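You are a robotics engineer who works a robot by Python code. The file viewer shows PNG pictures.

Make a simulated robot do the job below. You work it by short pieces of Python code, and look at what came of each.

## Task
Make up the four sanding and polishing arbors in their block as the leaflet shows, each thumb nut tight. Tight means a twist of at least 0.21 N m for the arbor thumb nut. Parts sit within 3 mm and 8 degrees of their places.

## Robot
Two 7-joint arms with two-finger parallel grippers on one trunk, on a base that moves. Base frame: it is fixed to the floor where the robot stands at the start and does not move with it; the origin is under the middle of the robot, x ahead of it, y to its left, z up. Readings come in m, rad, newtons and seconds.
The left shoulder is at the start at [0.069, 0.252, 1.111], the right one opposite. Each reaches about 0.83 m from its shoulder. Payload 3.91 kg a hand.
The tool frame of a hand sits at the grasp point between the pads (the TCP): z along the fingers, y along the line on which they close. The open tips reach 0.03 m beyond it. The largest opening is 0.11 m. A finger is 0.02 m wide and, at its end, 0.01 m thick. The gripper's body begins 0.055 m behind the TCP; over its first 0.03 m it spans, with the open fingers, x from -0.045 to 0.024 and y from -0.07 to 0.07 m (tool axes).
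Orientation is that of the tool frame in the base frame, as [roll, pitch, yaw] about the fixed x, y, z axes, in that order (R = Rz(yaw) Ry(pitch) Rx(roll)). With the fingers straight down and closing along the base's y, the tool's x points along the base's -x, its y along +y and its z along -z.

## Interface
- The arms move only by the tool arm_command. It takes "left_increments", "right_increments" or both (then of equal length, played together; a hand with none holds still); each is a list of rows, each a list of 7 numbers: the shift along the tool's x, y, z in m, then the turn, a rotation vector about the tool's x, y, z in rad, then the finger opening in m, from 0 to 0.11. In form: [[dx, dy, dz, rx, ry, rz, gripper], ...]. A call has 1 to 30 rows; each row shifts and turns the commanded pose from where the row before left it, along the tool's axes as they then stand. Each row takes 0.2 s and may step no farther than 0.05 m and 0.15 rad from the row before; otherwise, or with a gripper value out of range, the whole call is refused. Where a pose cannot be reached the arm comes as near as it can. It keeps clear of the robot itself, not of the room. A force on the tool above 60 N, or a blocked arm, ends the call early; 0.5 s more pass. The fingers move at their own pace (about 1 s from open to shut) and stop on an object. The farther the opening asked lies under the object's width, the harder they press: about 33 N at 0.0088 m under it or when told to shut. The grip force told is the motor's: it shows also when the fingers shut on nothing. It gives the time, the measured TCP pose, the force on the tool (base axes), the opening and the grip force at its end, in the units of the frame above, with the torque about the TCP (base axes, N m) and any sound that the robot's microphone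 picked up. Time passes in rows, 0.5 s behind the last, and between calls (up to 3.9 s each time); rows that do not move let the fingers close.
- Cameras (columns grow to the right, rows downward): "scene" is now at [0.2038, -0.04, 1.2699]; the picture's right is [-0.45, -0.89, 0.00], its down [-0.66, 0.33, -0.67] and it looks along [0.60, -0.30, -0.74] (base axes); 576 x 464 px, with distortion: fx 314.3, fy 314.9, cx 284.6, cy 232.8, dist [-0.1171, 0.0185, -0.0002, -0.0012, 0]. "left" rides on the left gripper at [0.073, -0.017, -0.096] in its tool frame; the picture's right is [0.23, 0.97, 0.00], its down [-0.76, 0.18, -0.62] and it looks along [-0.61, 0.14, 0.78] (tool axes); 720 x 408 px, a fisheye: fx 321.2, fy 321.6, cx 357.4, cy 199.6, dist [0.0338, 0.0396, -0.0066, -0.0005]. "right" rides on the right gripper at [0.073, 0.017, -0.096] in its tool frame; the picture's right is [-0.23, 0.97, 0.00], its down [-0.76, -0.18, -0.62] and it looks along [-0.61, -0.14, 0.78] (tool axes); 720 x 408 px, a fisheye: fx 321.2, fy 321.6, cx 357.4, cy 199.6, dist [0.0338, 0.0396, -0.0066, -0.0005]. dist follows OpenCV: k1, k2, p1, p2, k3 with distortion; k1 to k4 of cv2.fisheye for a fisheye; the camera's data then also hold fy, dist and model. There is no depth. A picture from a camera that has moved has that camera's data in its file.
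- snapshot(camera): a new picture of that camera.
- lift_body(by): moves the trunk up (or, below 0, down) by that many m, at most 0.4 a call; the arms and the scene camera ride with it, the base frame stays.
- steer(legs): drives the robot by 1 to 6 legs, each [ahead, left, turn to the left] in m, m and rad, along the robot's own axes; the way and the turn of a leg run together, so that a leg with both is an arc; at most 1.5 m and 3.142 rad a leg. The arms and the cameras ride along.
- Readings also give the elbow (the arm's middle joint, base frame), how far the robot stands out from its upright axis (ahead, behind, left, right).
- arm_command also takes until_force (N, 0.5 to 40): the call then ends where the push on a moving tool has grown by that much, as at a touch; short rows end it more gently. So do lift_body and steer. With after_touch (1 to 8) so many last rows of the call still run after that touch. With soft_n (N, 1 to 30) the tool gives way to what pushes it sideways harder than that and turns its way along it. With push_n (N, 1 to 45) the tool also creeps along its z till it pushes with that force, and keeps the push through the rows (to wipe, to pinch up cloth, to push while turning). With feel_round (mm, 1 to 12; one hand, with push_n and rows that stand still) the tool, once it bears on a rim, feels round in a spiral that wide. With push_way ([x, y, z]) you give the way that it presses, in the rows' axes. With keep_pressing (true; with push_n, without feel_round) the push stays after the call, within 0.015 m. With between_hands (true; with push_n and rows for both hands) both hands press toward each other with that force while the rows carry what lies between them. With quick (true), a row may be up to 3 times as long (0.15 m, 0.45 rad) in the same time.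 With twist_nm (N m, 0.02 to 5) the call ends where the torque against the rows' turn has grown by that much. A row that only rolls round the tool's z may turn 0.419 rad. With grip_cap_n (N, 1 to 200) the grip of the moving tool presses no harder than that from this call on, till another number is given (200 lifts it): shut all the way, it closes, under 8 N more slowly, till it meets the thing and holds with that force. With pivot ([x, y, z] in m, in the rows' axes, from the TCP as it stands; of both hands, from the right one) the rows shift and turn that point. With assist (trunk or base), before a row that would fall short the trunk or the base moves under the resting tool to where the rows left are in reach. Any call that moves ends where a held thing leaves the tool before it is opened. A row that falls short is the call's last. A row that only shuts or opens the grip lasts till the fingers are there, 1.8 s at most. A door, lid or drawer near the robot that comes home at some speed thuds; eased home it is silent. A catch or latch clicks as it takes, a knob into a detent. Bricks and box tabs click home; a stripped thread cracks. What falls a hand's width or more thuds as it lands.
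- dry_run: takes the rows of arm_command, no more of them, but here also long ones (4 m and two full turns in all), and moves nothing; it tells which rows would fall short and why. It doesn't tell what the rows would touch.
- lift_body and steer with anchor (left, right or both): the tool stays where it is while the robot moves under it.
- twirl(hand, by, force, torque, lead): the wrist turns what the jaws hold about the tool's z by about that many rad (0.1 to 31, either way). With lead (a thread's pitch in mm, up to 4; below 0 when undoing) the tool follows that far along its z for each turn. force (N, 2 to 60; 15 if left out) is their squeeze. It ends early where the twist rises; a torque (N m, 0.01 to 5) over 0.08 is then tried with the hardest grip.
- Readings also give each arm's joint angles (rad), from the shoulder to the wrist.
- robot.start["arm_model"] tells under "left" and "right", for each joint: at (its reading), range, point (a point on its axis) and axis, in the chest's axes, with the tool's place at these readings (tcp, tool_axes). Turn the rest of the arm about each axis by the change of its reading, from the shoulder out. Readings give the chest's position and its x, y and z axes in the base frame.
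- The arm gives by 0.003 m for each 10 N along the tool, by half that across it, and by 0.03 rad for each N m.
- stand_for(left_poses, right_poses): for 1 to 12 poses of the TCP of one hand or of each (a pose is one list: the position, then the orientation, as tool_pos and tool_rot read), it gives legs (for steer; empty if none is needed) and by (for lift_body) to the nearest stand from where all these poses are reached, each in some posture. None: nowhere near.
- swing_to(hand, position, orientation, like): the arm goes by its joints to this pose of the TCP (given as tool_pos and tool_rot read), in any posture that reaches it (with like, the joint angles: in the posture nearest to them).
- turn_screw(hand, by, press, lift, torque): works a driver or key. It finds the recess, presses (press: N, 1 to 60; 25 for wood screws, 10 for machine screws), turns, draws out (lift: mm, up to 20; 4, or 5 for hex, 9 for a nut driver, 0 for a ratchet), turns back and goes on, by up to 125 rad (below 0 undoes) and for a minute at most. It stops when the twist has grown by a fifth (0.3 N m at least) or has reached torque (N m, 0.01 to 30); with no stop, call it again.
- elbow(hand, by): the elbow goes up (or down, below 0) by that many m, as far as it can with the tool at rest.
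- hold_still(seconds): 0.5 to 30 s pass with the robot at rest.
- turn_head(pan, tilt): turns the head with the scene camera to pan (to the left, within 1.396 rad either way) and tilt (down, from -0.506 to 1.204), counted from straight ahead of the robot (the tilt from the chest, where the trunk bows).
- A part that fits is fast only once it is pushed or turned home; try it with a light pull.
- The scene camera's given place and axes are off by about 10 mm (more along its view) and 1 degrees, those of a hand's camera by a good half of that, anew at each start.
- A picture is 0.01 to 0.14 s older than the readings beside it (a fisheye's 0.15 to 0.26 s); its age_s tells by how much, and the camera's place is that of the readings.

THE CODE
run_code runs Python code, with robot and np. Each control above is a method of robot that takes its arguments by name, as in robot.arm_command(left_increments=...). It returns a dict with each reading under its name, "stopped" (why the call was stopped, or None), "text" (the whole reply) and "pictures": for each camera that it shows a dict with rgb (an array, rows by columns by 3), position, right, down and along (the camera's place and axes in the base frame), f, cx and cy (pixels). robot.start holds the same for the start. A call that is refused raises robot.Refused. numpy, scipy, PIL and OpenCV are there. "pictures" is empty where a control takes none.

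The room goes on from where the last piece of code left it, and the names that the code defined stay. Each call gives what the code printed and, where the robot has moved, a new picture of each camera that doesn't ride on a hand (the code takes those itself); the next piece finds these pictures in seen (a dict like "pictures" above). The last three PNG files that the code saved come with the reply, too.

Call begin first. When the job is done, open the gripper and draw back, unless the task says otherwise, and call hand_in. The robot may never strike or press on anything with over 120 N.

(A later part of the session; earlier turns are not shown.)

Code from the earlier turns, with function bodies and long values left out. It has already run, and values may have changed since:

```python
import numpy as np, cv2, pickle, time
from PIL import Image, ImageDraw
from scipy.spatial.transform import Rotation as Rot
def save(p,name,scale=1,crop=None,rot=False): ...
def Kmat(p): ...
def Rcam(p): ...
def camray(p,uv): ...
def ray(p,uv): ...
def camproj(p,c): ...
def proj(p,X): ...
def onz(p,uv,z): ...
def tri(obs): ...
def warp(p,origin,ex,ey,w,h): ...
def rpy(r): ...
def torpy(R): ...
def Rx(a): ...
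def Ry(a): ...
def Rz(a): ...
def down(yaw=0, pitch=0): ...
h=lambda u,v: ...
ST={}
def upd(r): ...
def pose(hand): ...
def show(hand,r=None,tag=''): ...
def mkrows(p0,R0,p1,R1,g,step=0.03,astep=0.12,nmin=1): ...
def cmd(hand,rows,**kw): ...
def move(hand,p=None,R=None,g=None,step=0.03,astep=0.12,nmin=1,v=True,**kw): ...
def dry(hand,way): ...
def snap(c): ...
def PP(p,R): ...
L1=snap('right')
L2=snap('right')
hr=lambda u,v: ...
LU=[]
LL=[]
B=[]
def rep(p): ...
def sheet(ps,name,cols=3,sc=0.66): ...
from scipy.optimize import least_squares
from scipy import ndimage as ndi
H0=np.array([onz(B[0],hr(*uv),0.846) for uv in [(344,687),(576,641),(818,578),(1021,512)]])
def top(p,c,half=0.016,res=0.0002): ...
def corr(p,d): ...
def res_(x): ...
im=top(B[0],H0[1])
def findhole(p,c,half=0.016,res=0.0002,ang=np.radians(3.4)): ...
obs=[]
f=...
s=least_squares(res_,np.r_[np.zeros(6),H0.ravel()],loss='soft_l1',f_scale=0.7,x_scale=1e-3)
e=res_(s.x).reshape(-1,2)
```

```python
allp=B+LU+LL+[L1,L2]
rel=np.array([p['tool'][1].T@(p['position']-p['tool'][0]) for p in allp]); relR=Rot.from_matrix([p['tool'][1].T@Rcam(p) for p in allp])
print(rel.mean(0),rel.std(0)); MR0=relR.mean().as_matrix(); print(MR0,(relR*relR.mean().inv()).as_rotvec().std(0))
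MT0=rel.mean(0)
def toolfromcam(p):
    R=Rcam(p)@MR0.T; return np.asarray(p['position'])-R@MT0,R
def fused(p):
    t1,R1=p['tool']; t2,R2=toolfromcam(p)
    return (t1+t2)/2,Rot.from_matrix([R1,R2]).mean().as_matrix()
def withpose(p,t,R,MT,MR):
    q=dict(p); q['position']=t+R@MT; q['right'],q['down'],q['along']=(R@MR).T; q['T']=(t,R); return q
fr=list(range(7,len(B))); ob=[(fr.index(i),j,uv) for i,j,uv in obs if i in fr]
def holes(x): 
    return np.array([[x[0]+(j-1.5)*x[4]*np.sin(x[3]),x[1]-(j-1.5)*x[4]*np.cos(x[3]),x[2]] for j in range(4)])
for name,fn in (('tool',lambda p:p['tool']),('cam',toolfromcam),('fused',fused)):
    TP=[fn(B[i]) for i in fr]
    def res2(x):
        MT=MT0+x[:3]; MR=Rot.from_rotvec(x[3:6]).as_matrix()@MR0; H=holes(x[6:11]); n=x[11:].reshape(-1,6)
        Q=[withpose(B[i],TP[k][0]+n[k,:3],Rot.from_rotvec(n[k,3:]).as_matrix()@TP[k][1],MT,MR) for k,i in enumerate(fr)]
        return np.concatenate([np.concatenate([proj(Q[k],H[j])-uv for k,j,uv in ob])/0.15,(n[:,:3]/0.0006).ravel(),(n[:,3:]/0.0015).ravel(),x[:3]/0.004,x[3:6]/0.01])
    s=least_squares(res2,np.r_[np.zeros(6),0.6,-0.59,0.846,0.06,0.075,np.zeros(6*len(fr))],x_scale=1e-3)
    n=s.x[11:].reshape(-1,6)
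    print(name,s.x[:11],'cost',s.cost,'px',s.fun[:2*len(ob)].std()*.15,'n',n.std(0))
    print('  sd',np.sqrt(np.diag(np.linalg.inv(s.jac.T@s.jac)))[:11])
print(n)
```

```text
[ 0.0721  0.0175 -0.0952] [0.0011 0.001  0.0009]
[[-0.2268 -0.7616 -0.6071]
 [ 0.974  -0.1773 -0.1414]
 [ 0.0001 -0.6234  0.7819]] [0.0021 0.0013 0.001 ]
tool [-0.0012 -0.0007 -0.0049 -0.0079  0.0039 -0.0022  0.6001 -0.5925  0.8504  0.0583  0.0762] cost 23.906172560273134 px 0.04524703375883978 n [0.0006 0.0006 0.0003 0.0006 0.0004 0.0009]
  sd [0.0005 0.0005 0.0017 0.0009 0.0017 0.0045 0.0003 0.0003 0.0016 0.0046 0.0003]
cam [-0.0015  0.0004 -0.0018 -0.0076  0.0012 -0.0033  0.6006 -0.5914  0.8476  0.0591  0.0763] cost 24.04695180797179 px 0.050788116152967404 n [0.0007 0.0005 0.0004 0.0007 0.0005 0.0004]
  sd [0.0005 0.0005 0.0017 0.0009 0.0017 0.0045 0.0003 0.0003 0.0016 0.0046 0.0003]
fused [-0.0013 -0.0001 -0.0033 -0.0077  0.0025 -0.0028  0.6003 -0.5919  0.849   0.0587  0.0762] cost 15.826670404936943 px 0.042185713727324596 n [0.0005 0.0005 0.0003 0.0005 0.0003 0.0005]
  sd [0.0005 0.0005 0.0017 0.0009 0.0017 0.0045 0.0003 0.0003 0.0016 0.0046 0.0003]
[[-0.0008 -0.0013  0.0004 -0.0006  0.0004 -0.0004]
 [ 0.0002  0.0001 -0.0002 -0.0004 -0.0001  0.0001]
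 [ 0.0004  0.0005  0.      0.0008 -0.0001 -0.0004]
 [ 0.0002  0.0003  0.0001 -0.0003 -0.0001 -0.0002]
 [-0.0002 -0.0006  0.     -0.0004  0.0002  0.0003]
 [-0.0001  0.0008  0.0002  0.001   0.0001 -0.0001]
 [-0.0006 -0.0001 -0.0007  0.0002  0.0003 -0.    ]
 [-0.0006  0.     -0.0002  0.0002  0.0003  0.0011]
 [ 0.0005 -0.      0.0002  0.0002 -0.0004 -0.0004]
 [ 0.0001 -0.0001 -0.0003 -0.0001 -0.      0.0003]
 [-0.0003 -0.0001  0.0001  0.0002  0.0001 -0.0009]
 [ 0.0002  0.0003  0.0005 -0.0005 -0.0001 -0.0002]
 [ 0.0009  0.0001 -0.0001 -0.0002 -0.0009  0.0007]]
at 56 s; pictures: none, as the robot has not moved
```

```python
CAL={'right':(MT0+s.x[:3],Rot.from_rotvec(s.x[3:6]).as_matrix()@MR0)}
HOLES=holes(s.x[6:11]); BANG=s.x[9]; print(HOLES)
def look(hand='right',wait=0.5):
    if wait: upd(robot.hold_still(seconds=wait))
    p=snap(hand); t,R=fused(p); q=withpose(p,t,R,*CAL[hand]); q['raw']=p; q['w']=ST[hand+'_grip_width']; return q
def intool(p,hand='right'): return withpose(p,np.zeros(3),np.eye(3),*CAL[hand])
FG=[]
move('right',[0.62,-0.6,0.93],down(0,0))
for g in (0.11,0.06,0.03,0.0):
    cmd('right',[[0,0,0,0,0,0,g]]); FG.append(look()); print(FG[-1]['w'])
def mark(p,pts,crop,sc,rot=False,lines=()):
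    im=Image.fromarray(np.asarray(p['rgb']).astype('uint8')).crop(crop); im=im.resize((int(im.width*sc),int(im.height*sc)),Image.BICUBIC); d=ImageDraw.Draw(im)
    f=lambda X:(proj(p,np.asarray(X,float))+0.5-np.array(crop[:2]))*sc
    for X in pts:
        u,v=f(X); d.ellipse([u-2,v-2,u+2,v+2],fill=(255,0,0))
    for L in lines:
        d.line([tuple(x) for x in f(L)],fill=(255,255,0),width=1)
    return np.asarray(im.rotate(180) if rot else im)
ims=[]
for p in FG:
    w=p['w']/2
    ims.append(mark(intool(p),[[sx*0.01,sy*w,z] for sx in(-1,1) for sy in(-1,1) for z in(0.03,0,-0.03)],(200,80,540,260),2.1))
sheet(ims,'a.png',cols=2,sc=1)
save(FG[2],'b.png',6,crop=(280,100,440,250)); save(FG[3],'c.png',6,crop=(280,100,440,250))
```

```text
[[ 0.5936 -0.4778  0.849 ]
 [ 0.5981 -0.5539  0.849 ]
 [ 0.6026 -0.63    0.849 ]
 [ 0.607  -0.7061  0.849 ]]
 t 57.6 pos [0.6184, -0.5993, 0.9313] rot [3.139, -0.004, -3.141] F [-0.2, 0.5, -0.9] T [0.01, -0.03, 0.03] w 0.1099 gf 0.0  
0.1099
0.0603
0.0304
0.0001
at 62 s; pictures: scene, a.png, b.png, c.png
```

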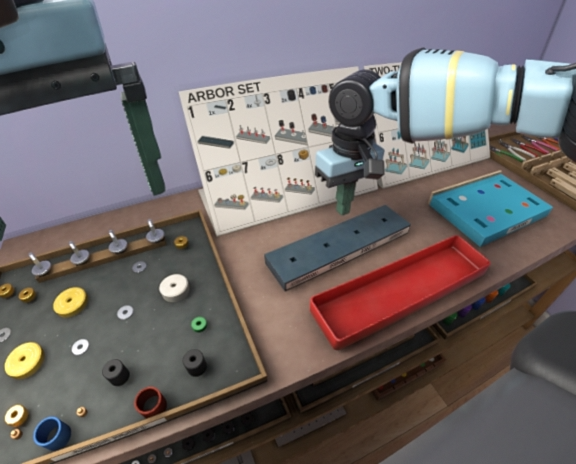

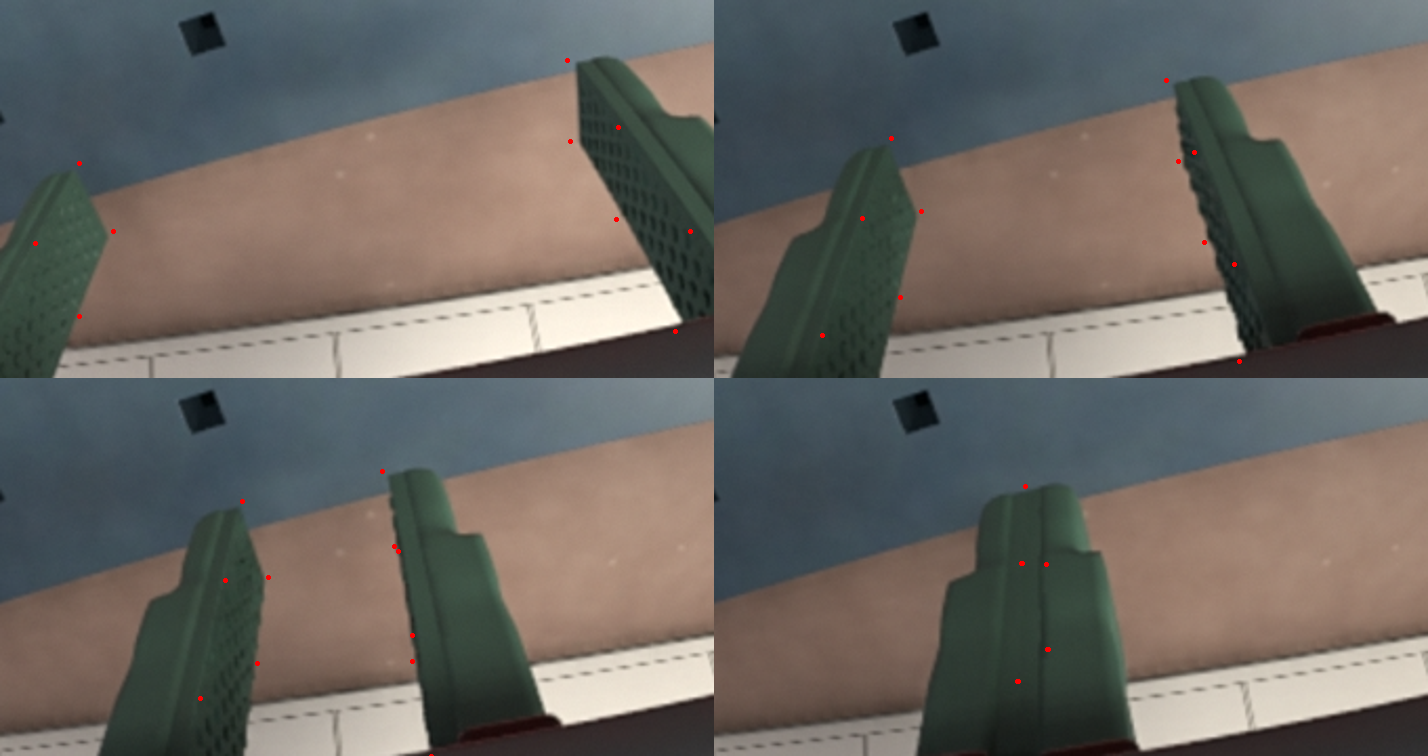

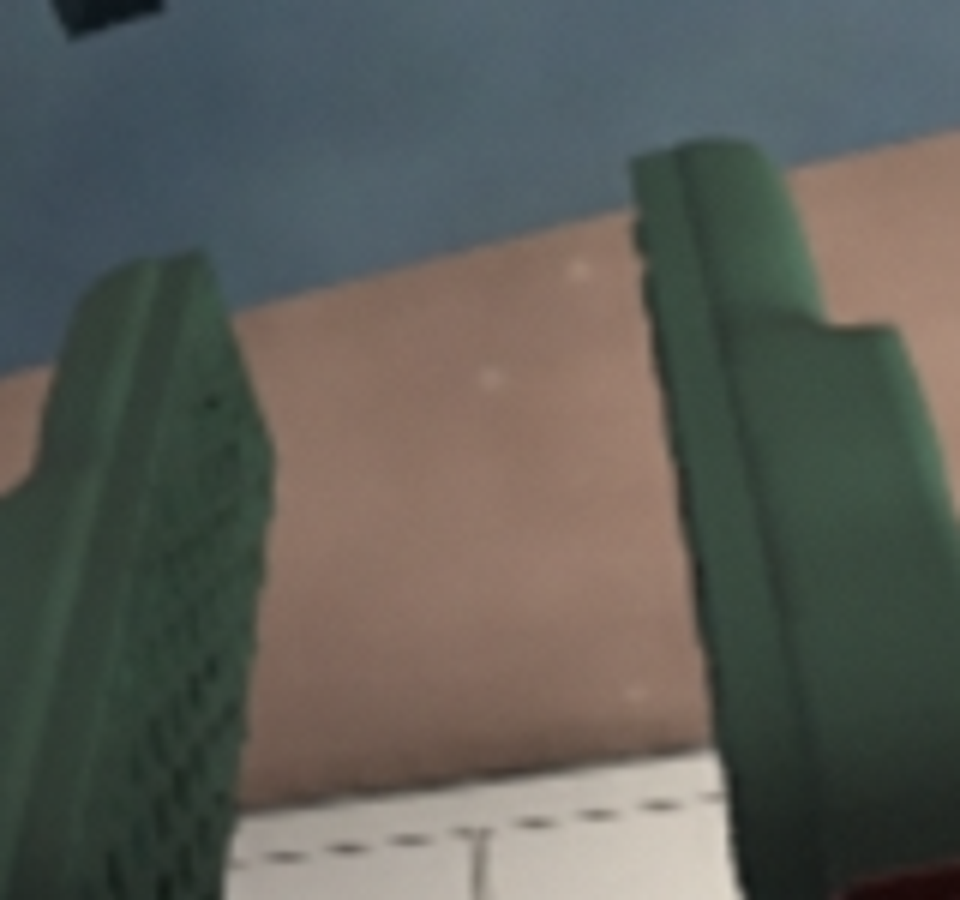

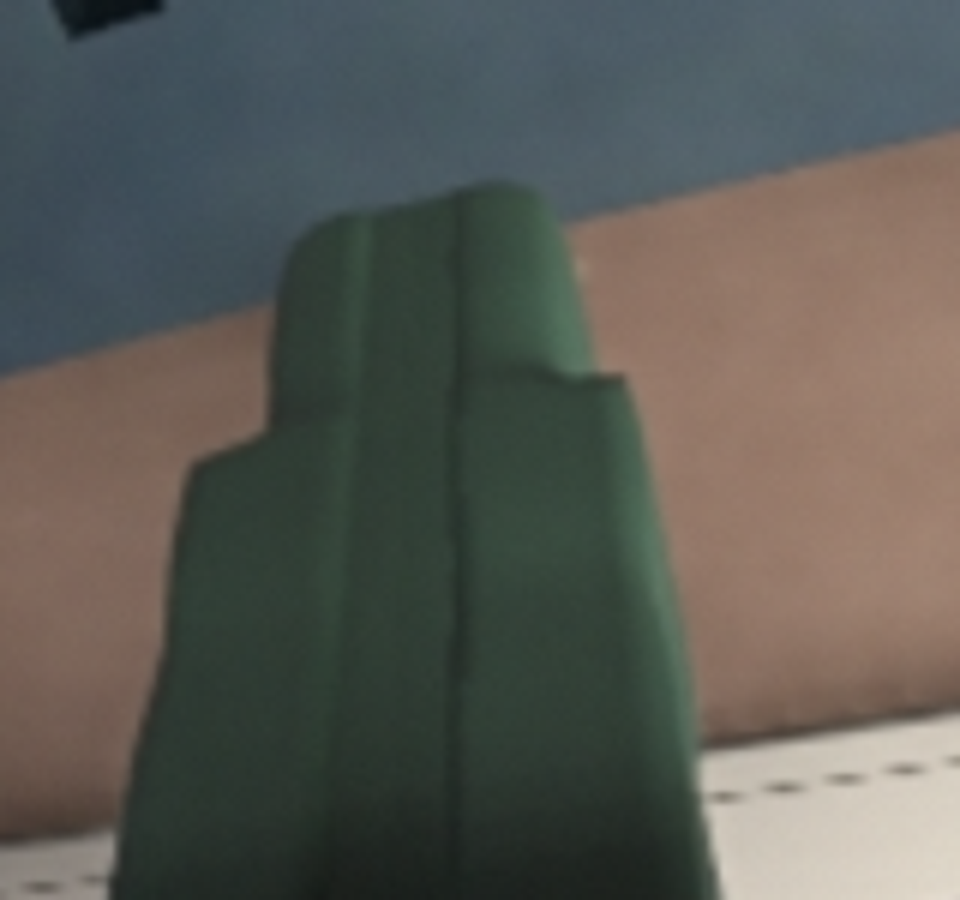

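```python
def zoom(p,c,half=(20,28),sc=10,grid=5):
    x0,y0=int(c[0]-half[0]),int(c[1]-half[1])
    im=Image.fromarray(np.asarray(p['rgb']).astype('uint8')).crop((x0,y0,x0+2*half[0],y0+2*half[1])); im=im.resize((im.width*sc,im.height*sc),Image.BICUBIC)
    return np.asarray(im),(x0,y0)
ims=[]
for p in FG[:3]:
    for sy in(-1,1):
        im,o=zoom(p,proj(intool(p),[0,sy*p['w']/2,0.028]),(18,28),10); ims.append(im); print(p['w'],sy,o)
sheet(ims,'a.png',cols=3,sc=1)
```

```text
0.1099 -1 (226, 148)
0.1099 1 (453, 102)
0.0603 -1 (272, 137)
0.0603 1 (400, 111)
0.0304 -1 (302, 131)
0.0304 1 (368, 117)
at 62 s; pictures: a.png
```

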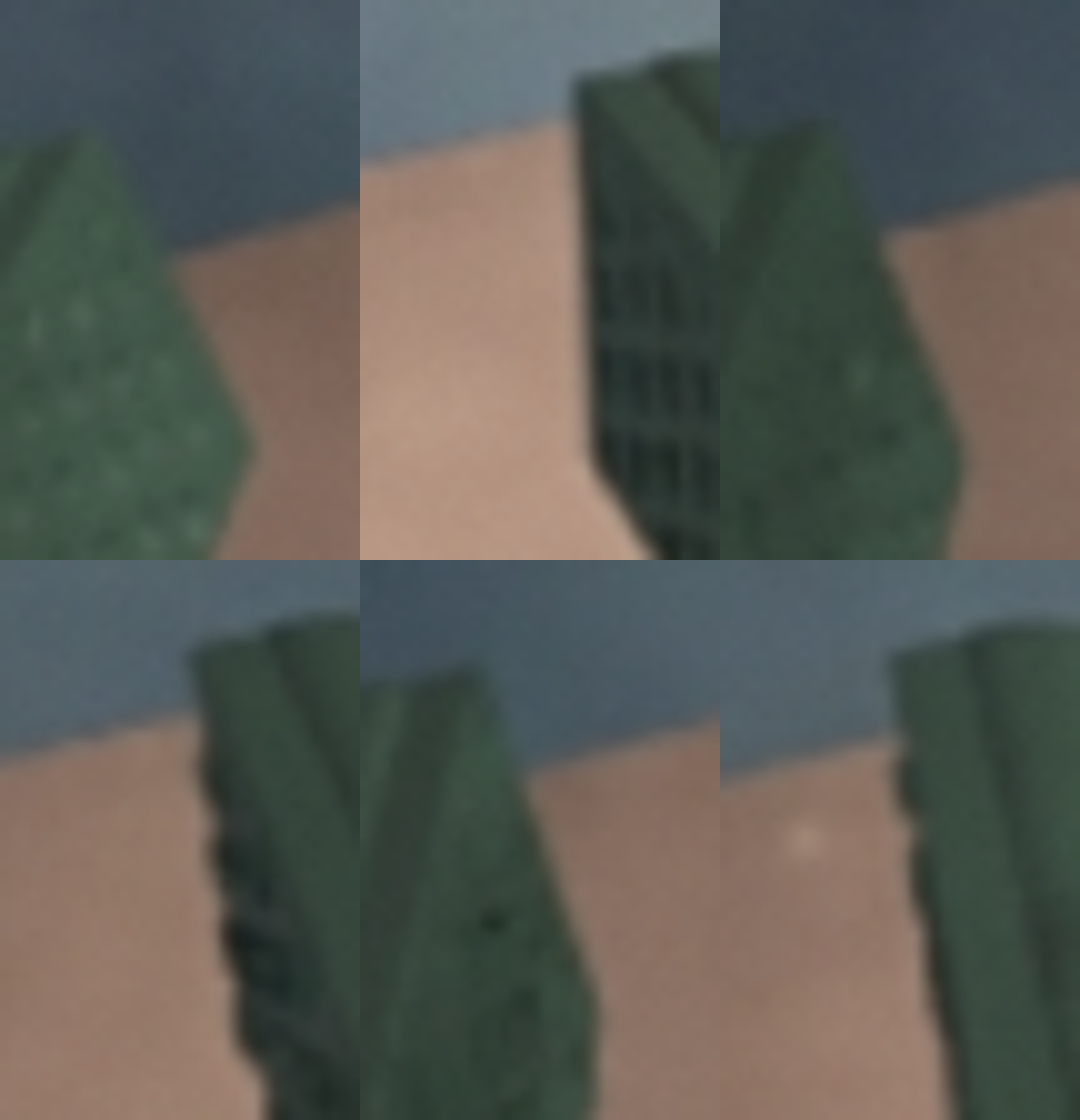

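```python
FO=[(.1099,-1,1,(226,148),(95,127)),(.1099,-1,-1,(226,148),(254,452)),(.1099,1,1,(453,102),(215,76)),(.1099,1,-1,(453,102),(232,463)),(.0603,-1,1,(272,137),(110,120)),(.0603,-1,-1,(272,137),(244,455)),(.0603,1,1,(400,111),(188,92)),(.0304,-1,1,(302,131),(123,104)),(.0304,-1,-1,(302,131),(240,445)),(.0304,1,1,(368,117),(168,97))]
FO=[(w,sy,sx,np.array(o)+np.array(u)/10-0.5) for w,sy,sx,o,u in FO]
TP=[fused(B[i]) for i in fr]
def res3(x):
    MT=MT0+x[:3]; MR=Rot.from_rotvec(x[3:6]).as_matrix()@MR0; H=holes(x[6:11]); f=x[11:14]; n=x[14:].reshape(-1,6)
    Q=[withpose(B[i],TP[k][0]+n[k,:3],Rot.from_rotvec(n[k,3:]).as_matrix()@TP[k][1],MT,MR) for k,i in enumerate(fr)]
    q0=withpose(B[0],np.zeros(3),np.eye(3),MT,MR)
    ef=np.concatenate([proj(q0,[sx*(0.01+f[0]),sy*(w/2+f[1]),0.03+f[2]])-uv for w,sy,sx,uv in FO])/0.4
    return np.concatenate([ef,np.concatenate([proj(Q[k],H[j])-uv for k,j,uv in ob])/0.1,(n[:,:3]/0.0005).ravel(),(n[:,3:]/0.001).ravel(),x[:3]/0.004,x[3:6]/0.01,f/[0.001,0.001,0.0005]])
s=least_squares(res3,np.r_[np.zeros(6),0.6,-0.59,0.846,0.06,0.075,np.zeros(3+6*len(fr))],x_scale=1e-3)
print(s.x[:14],s.cost,'\n',s.fun[:20]*0.4); print('  sd',np.sqrt(np.diag(np.linalg.inv(s.jac.T@s.jac)))[:14])
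CAL={'right':(MT0+s.x[:3],Rot.from_rotvec(s.x[3:6]).as_matrix()@MR0)}
HOLES=holes(s.x[6:11]); BANG=s.x[9]; print(HOLES,CAL)
# repeatability from pictures alone
for p in FG:
    q=intool(p); print([np.round(findhole(p,HOLES[j])[0],2) for j in(1,2) if findhole(p,HOLES[j])], p['T'][0])
```

```text
[-0.0019 -0.0004 -0.001  -0.0078  0.003  -0.0008  0.6005 -0.5922  0.8476  0.0567  0.0759 -0.0004  0.0007 -0.0002] 39.36037034959202 
 [-0.0153  0.1097  0.0394 -0.9124 -0.1934  0.5408 -0.4556 -0.318  -0.1518 -0.0609  0.266   0.1331  0.1676 -0.3283 -0.285   0.2216  0.1086  1.0433  0.1115
 -0.2542]
  sd [0.0003 0.0002 0.0006 0.0006 0.0012 0.0015 0.0002 0.0002 0.0006 0.0015 0.0002 0.0001 0.0001 0.0005]
[[ 0.594  -0.4786  0.8476]
 [ 0.5983 -0.5543  0.8476]
 [ 0.6026 -0.6301  0.8476]
 [ 0.6069 -0.7059  0.8476]] {'right': (array([ 0.0702,  0.0172, -0.0962]), array([[-0.226 , -0.7636, -0.6049],
       [ 0.9741, -0.1815, -0.1348],
       [-0.0068, -0.6197,  0.7848]]))}
[array([423.38,  60.46]), array([295.8 ,  95.85])] [ 0.6187 -0.5994  0.9307]
[array([423.41,  60.45]), array([295.85,  95.8 ])] [ 0.6187 -0.5995  0.9307]
[array([423.38,  60.46]), array([295.84,  95.82])] [ 0.6187 -0.5994  0.9307]
[array([423.42,  60.47]), array([295.9 ,  95.84])] [ 0.6187 -0.5994  0.9307]
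at 62 s; pictures: none, as the robot has not moved
```

```python
move('right',[0.5,-0.55,1.08],down(0,0),g=0.11)
print(dry('left',[([0.33,0.12,1.17],down(0,0))]))
move('left',[0.33,0.12,1.17],down(0,0))
print(ST['chest position'],ST['chest axes'],ST['stands out'])
r=upd(robot.lift_body(by=-0.08)); print(r['text'])
```

```text
t 64.3 pos [0.4999, -0.5525, 1.0782] rot [-3.135, 0.002, -3.139] F [-0.1, -0.2, -0.6] T [0.02, 0.0, -0.02] w 0.1099 gf 0.0  
left hand would fall short: row 1 (row 1: joint 1, 6 at its end (1 is at the shoulder); short by 0.046 m and 0.0 rad; another posture of the arm reaches the last pose; with assist the robot looks for a place from which the rows are in reach)
 t 67.2 pos [0.3464, 0.0766, 1.1693] rot [-3.141, 0.002, 3.138] F [0.6, -0.3, 1.1] T [0.02, -0.04, -0.03] w 0.11 gf 0.1  
[0.0925, -0.2559, 1.1192] [[0.8751, -0.0026, -0.484], [0.0031, 1.0, 0.0003], [0.484, -0.0017, 0.8751]] [0.514, 0.299, 0.626, 0.584]
time_s: 68.7
left_tool_pos: [0.3603, 0.0752, 1.0774]
left_tool_rot: [-3.138, -0.068, 3.141]
left_wrist_force: [-0.4, 0.0, 0.2]
left_torque: [-0.01, 0.0, -0.02]
left_grip_width: 0.11
left_finger_force: 0.1
left_joint angles: [2.965, 1.257, -1.637, 2.176, 2.272, -2.009, 1.075]
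left_elbow: [0.2173, 0.3038, 1.1294]
right_tool_pos: [0.4999, -0.5504, 0.9994]
right_tool_rot: [-3.135, 0.004, -3.139]
right_wrist_force: [-0.2, 0.0, 1.0]
right_torque: [0.0, -0.02, -0.02]
right_grip_width: 0.1099
right_finger_force: 0.1
right_joint angles: [0.045, 2.302, 0.726, 1.943, 2.15, -1.398, 0.763]
right_elbow: [0.2598, -0.7428, 1.225]
trunk travel left (down, up): [-0.296, 0.218]
robot x, y, heading: [0.0387, -0.2589, 0.001]
stands out: [0.513, 0.316, 0.627, 0.567]
chest position: [0.1053, -0.2569, 1.0475]
chest axes: [[0.8309, -0.0025, -0.5565], [0.0031, 1.0, 0.0001], [0.5565, -0.0018, 0.8309]]
head pan, tilt: [-0.449, 0.75]
the left hand was carried 0.013 m aside
at 69 s; pictures: scene
```

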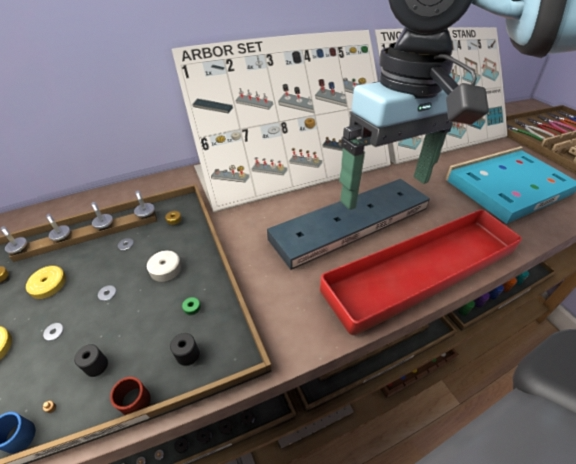

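```python
r=upd(robot.lift_body(by=0.08)); show('left')
try:
    r=upd(robot.swing_to(hand='left',position=[0.36,0.105,1.12],orientation=torpy(down()),like=[0.539,2.019,0.312,2.234,2.129,-1.546,0.721])); show('left'); print(ST['left_joint angles'],ST['left_elbow'])
except robot.Refused as e: print(e)
t=dry('right',[([0.38,-0.6,1.05],down(80,0))]); print(t)
if t.startswith('every'):
    move('right',[0.38,-0.6,1.05],down(80,0)); p=look(); save(p,'a.png',2); BV=p
```

```text
t 70.3 pos [0.3602, 0.0749, 1.1565] rot [-3.139, -0.068, 3.139] F [-0.2, 0.3, 0.4] T [-0.01, 0.03, -0.01] w 0.11 gf 0.1  
 t 75.8 pos [0.36, 0.106, 1.1213] rot [3.136, -0.001, 3.141] F [0.1, 0.3, -0.9] T [0.01, -0.02, 0.0] w 0.11 gf 0.0  
[0.644, 2.037, 0.332, 2.225, 2.225, -1.639, 0.726] [0.1186, 0.2887, 1.2725]
every row is in reach
 t 78.6 pos [0.3795, -0.6005, 1.0507] rot [-3.139, -0.007, -1.74] F [-0.1, 0.3, -0.2] T [-0.02, 0.0, 0.0] w 0.1099 gf 0.0
at 79 s; pictures: scene, a.png
```

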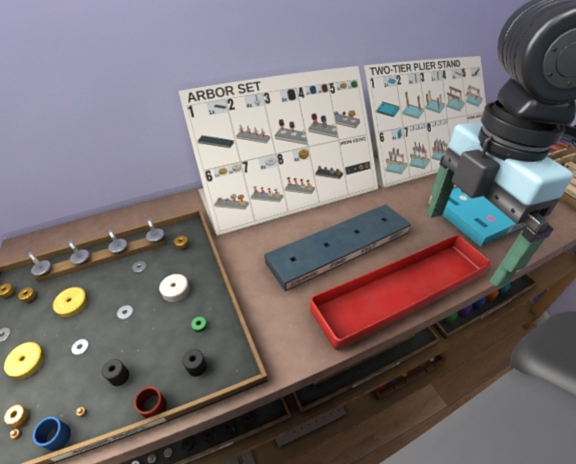

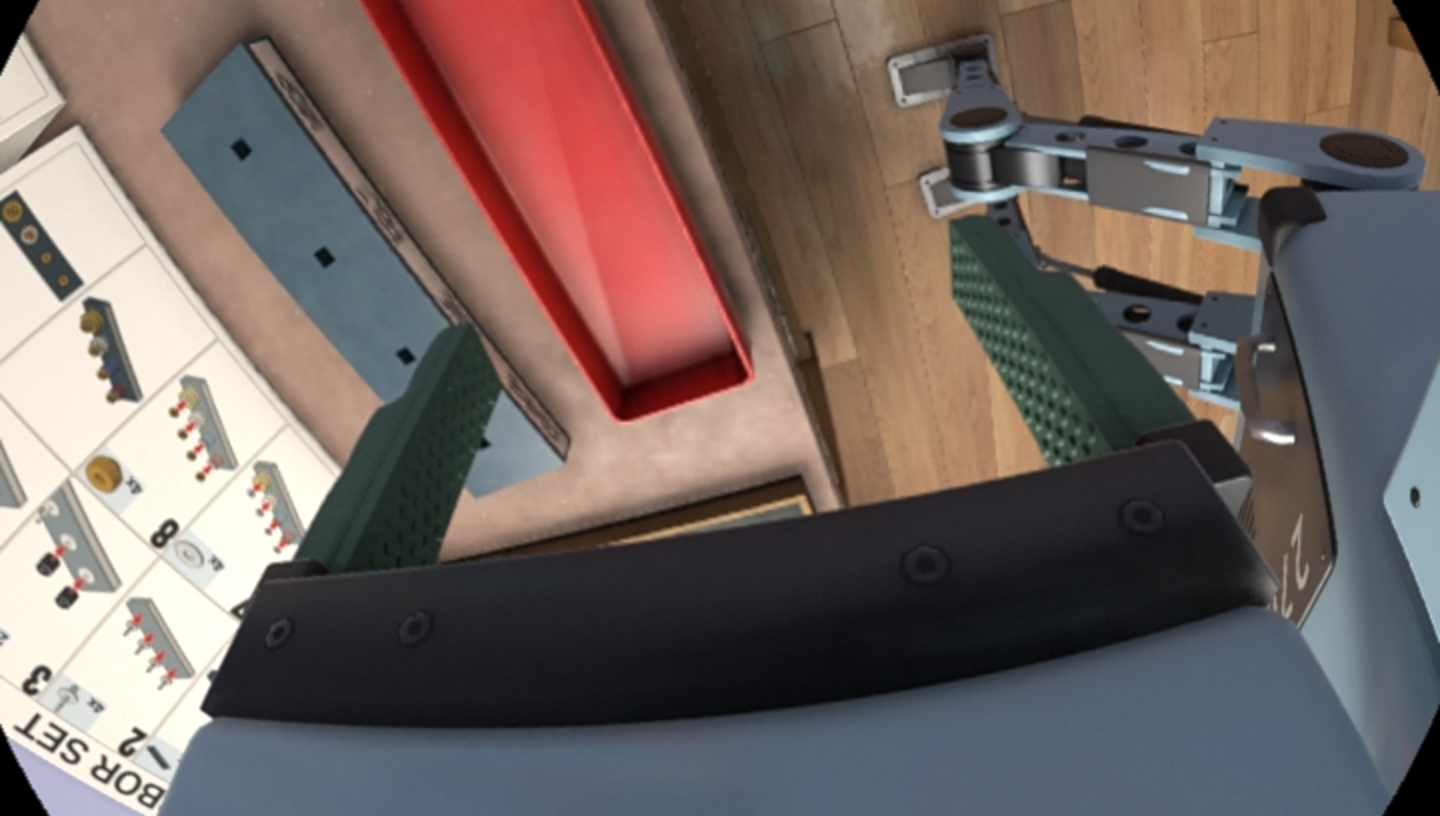

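```python
def ony(p,uv,y):
    d=ray(p,uv); return p['position']+d*(y-p['position'][1])/d[1]
print('foot',onz(BV,h(888,60),0),onz(BV,h(898,108),0),onz(BV,h(920,178),0))
for y in(-0.43,-0.40,-0.37): print('knee',ony(BV,h(942,130),y))
for y in(-0.40,-0.33): print('handle',ony(BV,h(1238,350),y),'chest',ony(BV,h(1260,200),y))
print('edge',onz(BV,h(655,0),0.825),onz(BV,h(840,500),0.825))
```

```text
foot [ 0.1299 -0.4091  0.    ] [ 0.1381 -0.3201  0.    ] [ 0.1347 -0.1765  0.    ]
knee [ 0.191  -0.43    0.4918]
knee [ 0.1704 -0.4     0.4083]
knee [ 0.1499 -0.37    0.3247]
handle [ 0.1379 -0.4     0.8954] chest [ 0.0121 -0.4     0.7582]
handle [ 0.0814 -0.33    0.829 ] chest [-0.0776 -0.33    0.6557]
edge [ 0.3822 -0.6609  0.825 ] [ 0.4001 -0.3119  0.825 ]
at 79 s; pictures: none, as the robot has not moved
```

```python
move('right',[0.42,-0.55,1.08],down(0,0))
r=upd(robot.steer(legs=[[0.0,0.235,0],[0.11,0,0]])); print(r['text'])
upd(robot.turn_head(pan=-0.55,tilt=0.85))
t=dry('right',[([0.76,-0.03,0.95],down(0,0)),([0.76,-0.03,0.87],down(0,0)),([0.73,0.05,0.86],down(0,0)),([0.47,0.0,0.86],down(0,0)),([0.47,-0.25,0.86],down(0,0)),([0.607,-0.706,0.96],down(3,0)),([0.607,-0.706,0.88],down(3,0))]); print(t)
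```

```text
t 81.9 pos [0.4207, -0.5497, 1.0789] rot [3.139, 0.002, 3.14] F [-0.6, -0.4, 0.3] T [-0.02, 0.0, -0.03] w 0.1099 gf 0.2  
time_s: 85.9
left_tool_pos: [0.4703, 0.3391, 1.1204]
left_tool_rot: [3.141, 0.001, 3.135]
left_wrist_force: [-0.4, -0.2, 0.1]
left_torque: [0.01, 0.0, 0.01]
left_grip_width: 0.11
left_finger_force: 0.1
left_joint angles: [0.649, 2.03, 0.326, 2.229, 2.222, -1.637, 0.728]
left_elbow: [0.2308, 0.5281, 1.2693]
right_tool_pos: [0.5296, -0.3157, 1.0785]
right_tool_rot: [3.139, 0.004, 3.135]
right_wrist_force: [0.0, -0.2, 0.1]
right_torque: [0.0, 0.0, 0.02]
right_grip_width: 0.1099
right_finger_force: 0.1
right_joint angles: [0.182, 2.229, 0.602, 2.173, 2.194, -1.374, 0.841]
right_elbow: [0.3054, -0.5255, 1.3108]
trunk travel left (down, up): [-0.378, 0.137]
robot x, y, heading: [0.1523, -0.0191, -0.015]
stands out: [0.433, 0.299, 0.627, 0.585]
chest position: [0.2015, -0.021, 1.1232]
chest axes: [[0.8768, -0.007, -0.4808], [0.008, 1.0, 0.0], [0.4808, -0.0039, 0.8768]]
head pan, tilt: [-0.449, 0.75]
right hand would fall short: row 1, 2, 3, 4, 5 (row 1: joint 2 at its end (1 is at the shoulder); short by 0.179 m and 0.0 rad; another posture of the arm reaches the last pose; with assist the robot looks for a place from which the rows are in reach)
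at 87 s; pictures: scene
```

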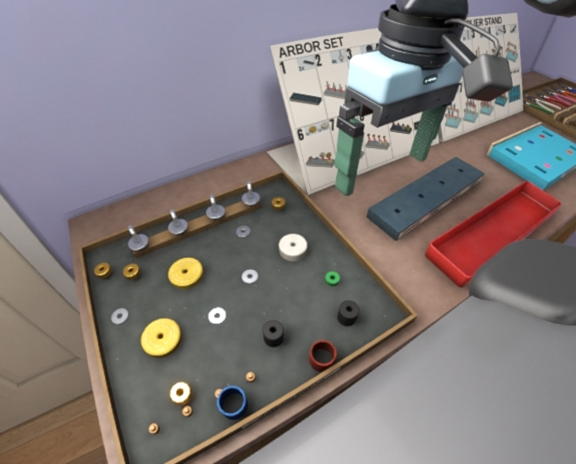

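```python
AM=robot.start['arm_model']
def fk(hand,q,allp=False):
    m=AM[hand]; R=np.eye(3); t=np.zeros(3); pts=[]
    for i in range(7):
        a=np.array(m['axis'][i]); a=a/np.linalg.norm(a); pt=np.array(m['point'][i]); Ri=Rot.from_rotvec(a*(q[i]-m['at'][i])).as_matrix()
        pts.append(R@pt+t); t=t+R@(pt-Ri@pt); R=R@Ri
    C=np.array(ST['chest axes']).T; c=np.array(ST['chest position'])
    P=C@(R@np.array(m['tcp'])+t)+c; RR=C@R@np.array(m['tool_axes']).T
    if allp: return P,RR,[C@x+c for x in pts]
    return P,RR
print(fk('right',ST['right_joint angles']),pose('right'))
```

```text
(array([ 0.5305, -0.3157,  1.0792]), array([[-1.    ,  0.0047,  0.0021],
       [ 0.0047,  1.    ,  0.0028],
       [-0.002 ,  0.0027, -1.    ]])) (array([ 0.5304, -0.316 ,  1.0793]), array([[-1.    ,  0.0066,  0.002 ],
       [ 0.0066,  1.    ,  0.0026],
       [-0.002 ,  0.0026, -1.    ]]))
at 87 s; pictures: none, as the robot has not moved
```

```python
def ik(hand,P,R,q0,w=0.003):
    rg=np.array(AM[hand]['range']); q0=np.clip(np.array(q0,float),rg[:,0]+.02,rg[:,1]-.02)
    def f(q):
        p,r=fk(hand,q); return np.r_[p-P,0.2*Rot.from_matrix(r@R.T).as_rotvec(),w*(q-q0)]
    s=least_squares(f,q0,bounds=(rg[:,0]+.01,rg[:,1]-.01)); return s.x,np.linalg.norm(s.fun[:6]),np.minimum(s.x-rg[:,0],rg[:,1]-s.x)
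keys=[([0.76,-0.03,0.95],0),([0.76,-0.03,0.87],0),([0.73,0.05,0.86],0),([0.47,0.0,0.86],0),([0.47,-0.25,0.86],0),([0.55,-0.3,0.98],0),([0.594,-0.48,0.9],0),([0.607,-0.706,0.96],3),([0.607,-0.706,0.88],3)]
for q0 in ([2.2,0.6,-1.5,1.5,2.0,-1.6,1.2],[1.6,0.7,-1.0,1.5,2.0,-1.6,1.2]):
  for P,a in keys:
    q,e,m=ik('right',np.array(P),down(a),q0); print(P,np.round(q,2),round(e,4),round(m.min(),2),m.argmin()+1,'elbow',np.round(fk('right',q,True)[2][3],2))
```

```text
[0.76, -0.03, 0.95] [ 2.18  0.03 -1.69  0.97  1.72 -1.54  0.92] 0.0001 0.43 2 elbow [ 0.55 -0.26  1.15]
[0.76, -0.03, 0.87] [ 2.06  0.02 -1.74  0.96  1.66 -1.42  0.92] 0.0001 0.43 2 elbow [ 0.55 -0.25  1.1 ]
[0.73, 0.05, 0.86] [ 2.04 -0.17 -1.76  0.85  1.67 -1.41  1.  ] 0.0001 0.23 2 elbow [ 0.54 -0.19  1.1 ]
[0.47, 0.0, 0.86] [ 2.01  0.15 -1.72  2.08  1.44 -1.47  1.93] 0.0001 0.43 4 elbow [ 0.55 -0.3   1.09]
[0.47, -0.25, 0.86] [ 1.97  1.06 -1.72  2.5   1.34 -1.47  1.45] 0.0001 0.02 4 elbow [ 0.4  -0.55  1.09]
[0.55, -0.3, 0.98] [ 2.22  1.12 -1.54  2.22  1.72 -1.66  1.11] 0.0001 0.29 4 elbow [ 0.39 -0.56  1.14]
[0.594, -0.48, 0.9] [ 2.08  1.38 -1.65  1.86  1.55 -1.5   0.48] 0.0001 0.5 6 elbow [ 0.31 -0.59  1.11]
[0.607, -0.706, 0.96] [ 2.22  1.33 -1.64  1.05  1.56 -1.65 -0.34] 0.0001 0.36 6 elbow [ 0.32 -0.59  1.13]
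[0.607, -0.706, 0.88] [ 2.05  1.33 -1.69  1.05  1.64 -1.44 -0.34] 0.0001 0.56 6 elbow [ 0.32 -0.59  1.11]
[0.76, -0.03, 0.95] [ 2.05  0.03 -1.42  0.97  1.46 -1.68  0.92] 0.0001 0.32 6 elbow [ 0.55 -0.26  1.11]
[0.76, -0.03, 0.87] [ 1.93  0.03 -1.47  0.96  1.39 -1.56  0.91] 0.0001 0.43 2 elbow [ 0.55 -0.25  1.07]
[0.73, 0.05, 0.86] [ 1.92 -0.16 -1.5   0.85  1.4  -1.54  1.  ] 0.0001 0.24 2 elbow [ 0.54 -0.19  1.07]
[0.47, 0.0, 0.86] [ 1.7   0.16 -1.46  2.08  1.26 -1.78  1.86] 0.0001 0.22 6 elbow [ 0.53 -0.3   0.99]
[0.47, -0.25, 0.86] [ 1.48  1.03 -1.19  2.5   1.28 -1.72  1.38] 0.0001 0.02 4 elbow [ 0.38 -0.54  1.01]
[0.55, -0.3, 0.98] [ 1.76  1.05 -1.01  2.22  1.63 -1.9   1.13] 0.0 0.11 6 elbow [ 0.4  -0.55  1.07]
[0.594, -0.48, 0.9] [ 1.57  1.36 -1.06  1.86  1.48 -1.62  0.47] 0.0001 0.39 6 elbow [ 0.31 -0.59  1.08]
[0.607, -0.706, 0.96] [ 1.83  1.31 -1.09  1.05  1.39 -1.75 -0.35] 0.0001 0.26 6 elbow [ 0.33 -0.59  1.1 ]
[0.607, -0.706, 0.88] [ 1.65  1.31 -1.12  1.05  1.46 -1.55 -0.35] 0.0001 0.46 6 elbow [ 0.32 -0.59  1.08]
at 87 s; pictures: none, as the robot has not moved
```

```python
q,e,m=ik('right',np.array([0.56,-0.28,1.08]),down(0),[2.3,1.0,-1.45,2.1,1.9,-1.7,1.2]); print(q,e,m)
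r=upd(robot.swing_to(hand='right',position=[0.56,-0.28,1.08],orientation=torpy(down()),like=[float(x) for x in q])); show('right'); print(ST['right_joint angles'],ST['right_elbow'])
t=dry('right',[([0.76,-0.03,0.95],down(0,0)),([0.76,-0.03,0.87],down(0,0)),([0.73,0.05,0.86],down(0,0)),([0.47,0.0,0.86],down(0,0)),([0.47,-0.25,0.86],down(0,0)),([0.607,-0.706,0.96],down(3,0)),([0.607,-0.706,0.88],down(3,0))]); print(t)
```

```text
[ 2.3837  0.9889 -1.4267  2.0798  1.9267 -1.8321  1.1426] 7.711052606104537e-06 [0.5833 1.3903 1.1389 0.4334 0.9356 0.175  1.8593]
 t 92.3 pos [0.5618, -0.2803, 1.082] rot [-3.139, 0.001, -3.139] F [0.4, -1.0, -0.9] T [-0.05, 0.01, -0.01] w 0.1099 gf 0.0  
[2.325, 0.981, -1.36, 2.075, 1.909, -1.864, 1.15] [0.4147, -0.5332, 1.1743]
every row is in reach
at 92 s; pictures: scene
```

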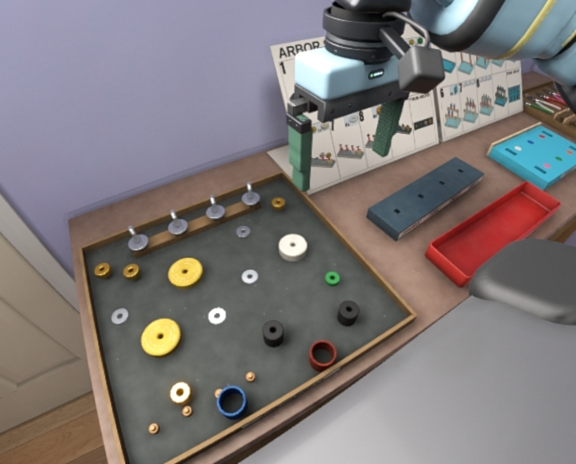

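```python
def gom(hand,p,R,**kw):
    t=dry(hand,[(p,R)])
    if not t.startswith('every'): raise RuntimeError(t)
    return move(hand,p,R,**kw)
SV=[]
for P in ([0.55,-0.22,0.96],[0.66,-0.22,0.96],[0.76,-0.21,0.96],[0.76,-0.06,0.96],[0.66,-0.04,0.96],[0.54,-0.05,0.96]):
    gom('right',P,down(0),v=False); SV.append(look()); print(ST['right_joint angles'],ST['right_elbow'])
def cropr(p,crop=(100,0,620,270)): return np.asarray(Image.fromarray(p['rgb']).crop(crop).rotate(180))
sheet([cropr(p) for p in SV[:2]],'a.png',cols=1,sc=2.4)
sheet([cropr(p) for p in SV[2:4]],'b.png',cols=1,sc=2.4)
sheet([cropr(p) for p in SV[4:]],'c.png',cols=1,sc=2.4)
```

```text
[2.117, 0.874, -1.506, 2.227, 1.653, -1.632, 1.346] [0.4527, -0.512, 1.1244]
[2.117, 0.73, -1.513, 1.784, 1.627, -1.644, 1.056] [0.4848, -0.4749, 1.1274]
[2.131, 0.504, -1.534, 1.307, 1.6, -1.641, 0.794] [0.5235, -0.411, 1.1284]
[2.119, 0.11, -1.539, 1.031, 1.592, -1.63, 0.913] [0.551, -0.2849, 1.1284]
[2.133, 0.243, -1.524, 1.539, 1.627, -1.632, 1.29] [0.5487, -0.3254, 1.134]
[2.114, 0.337, -1.501, 2.011, 1.642, -1.627, 1.667] [0.5414, -0.3578, 1.1314]
at 103 s; pictures: scene, a.png, b.png, c.png
```

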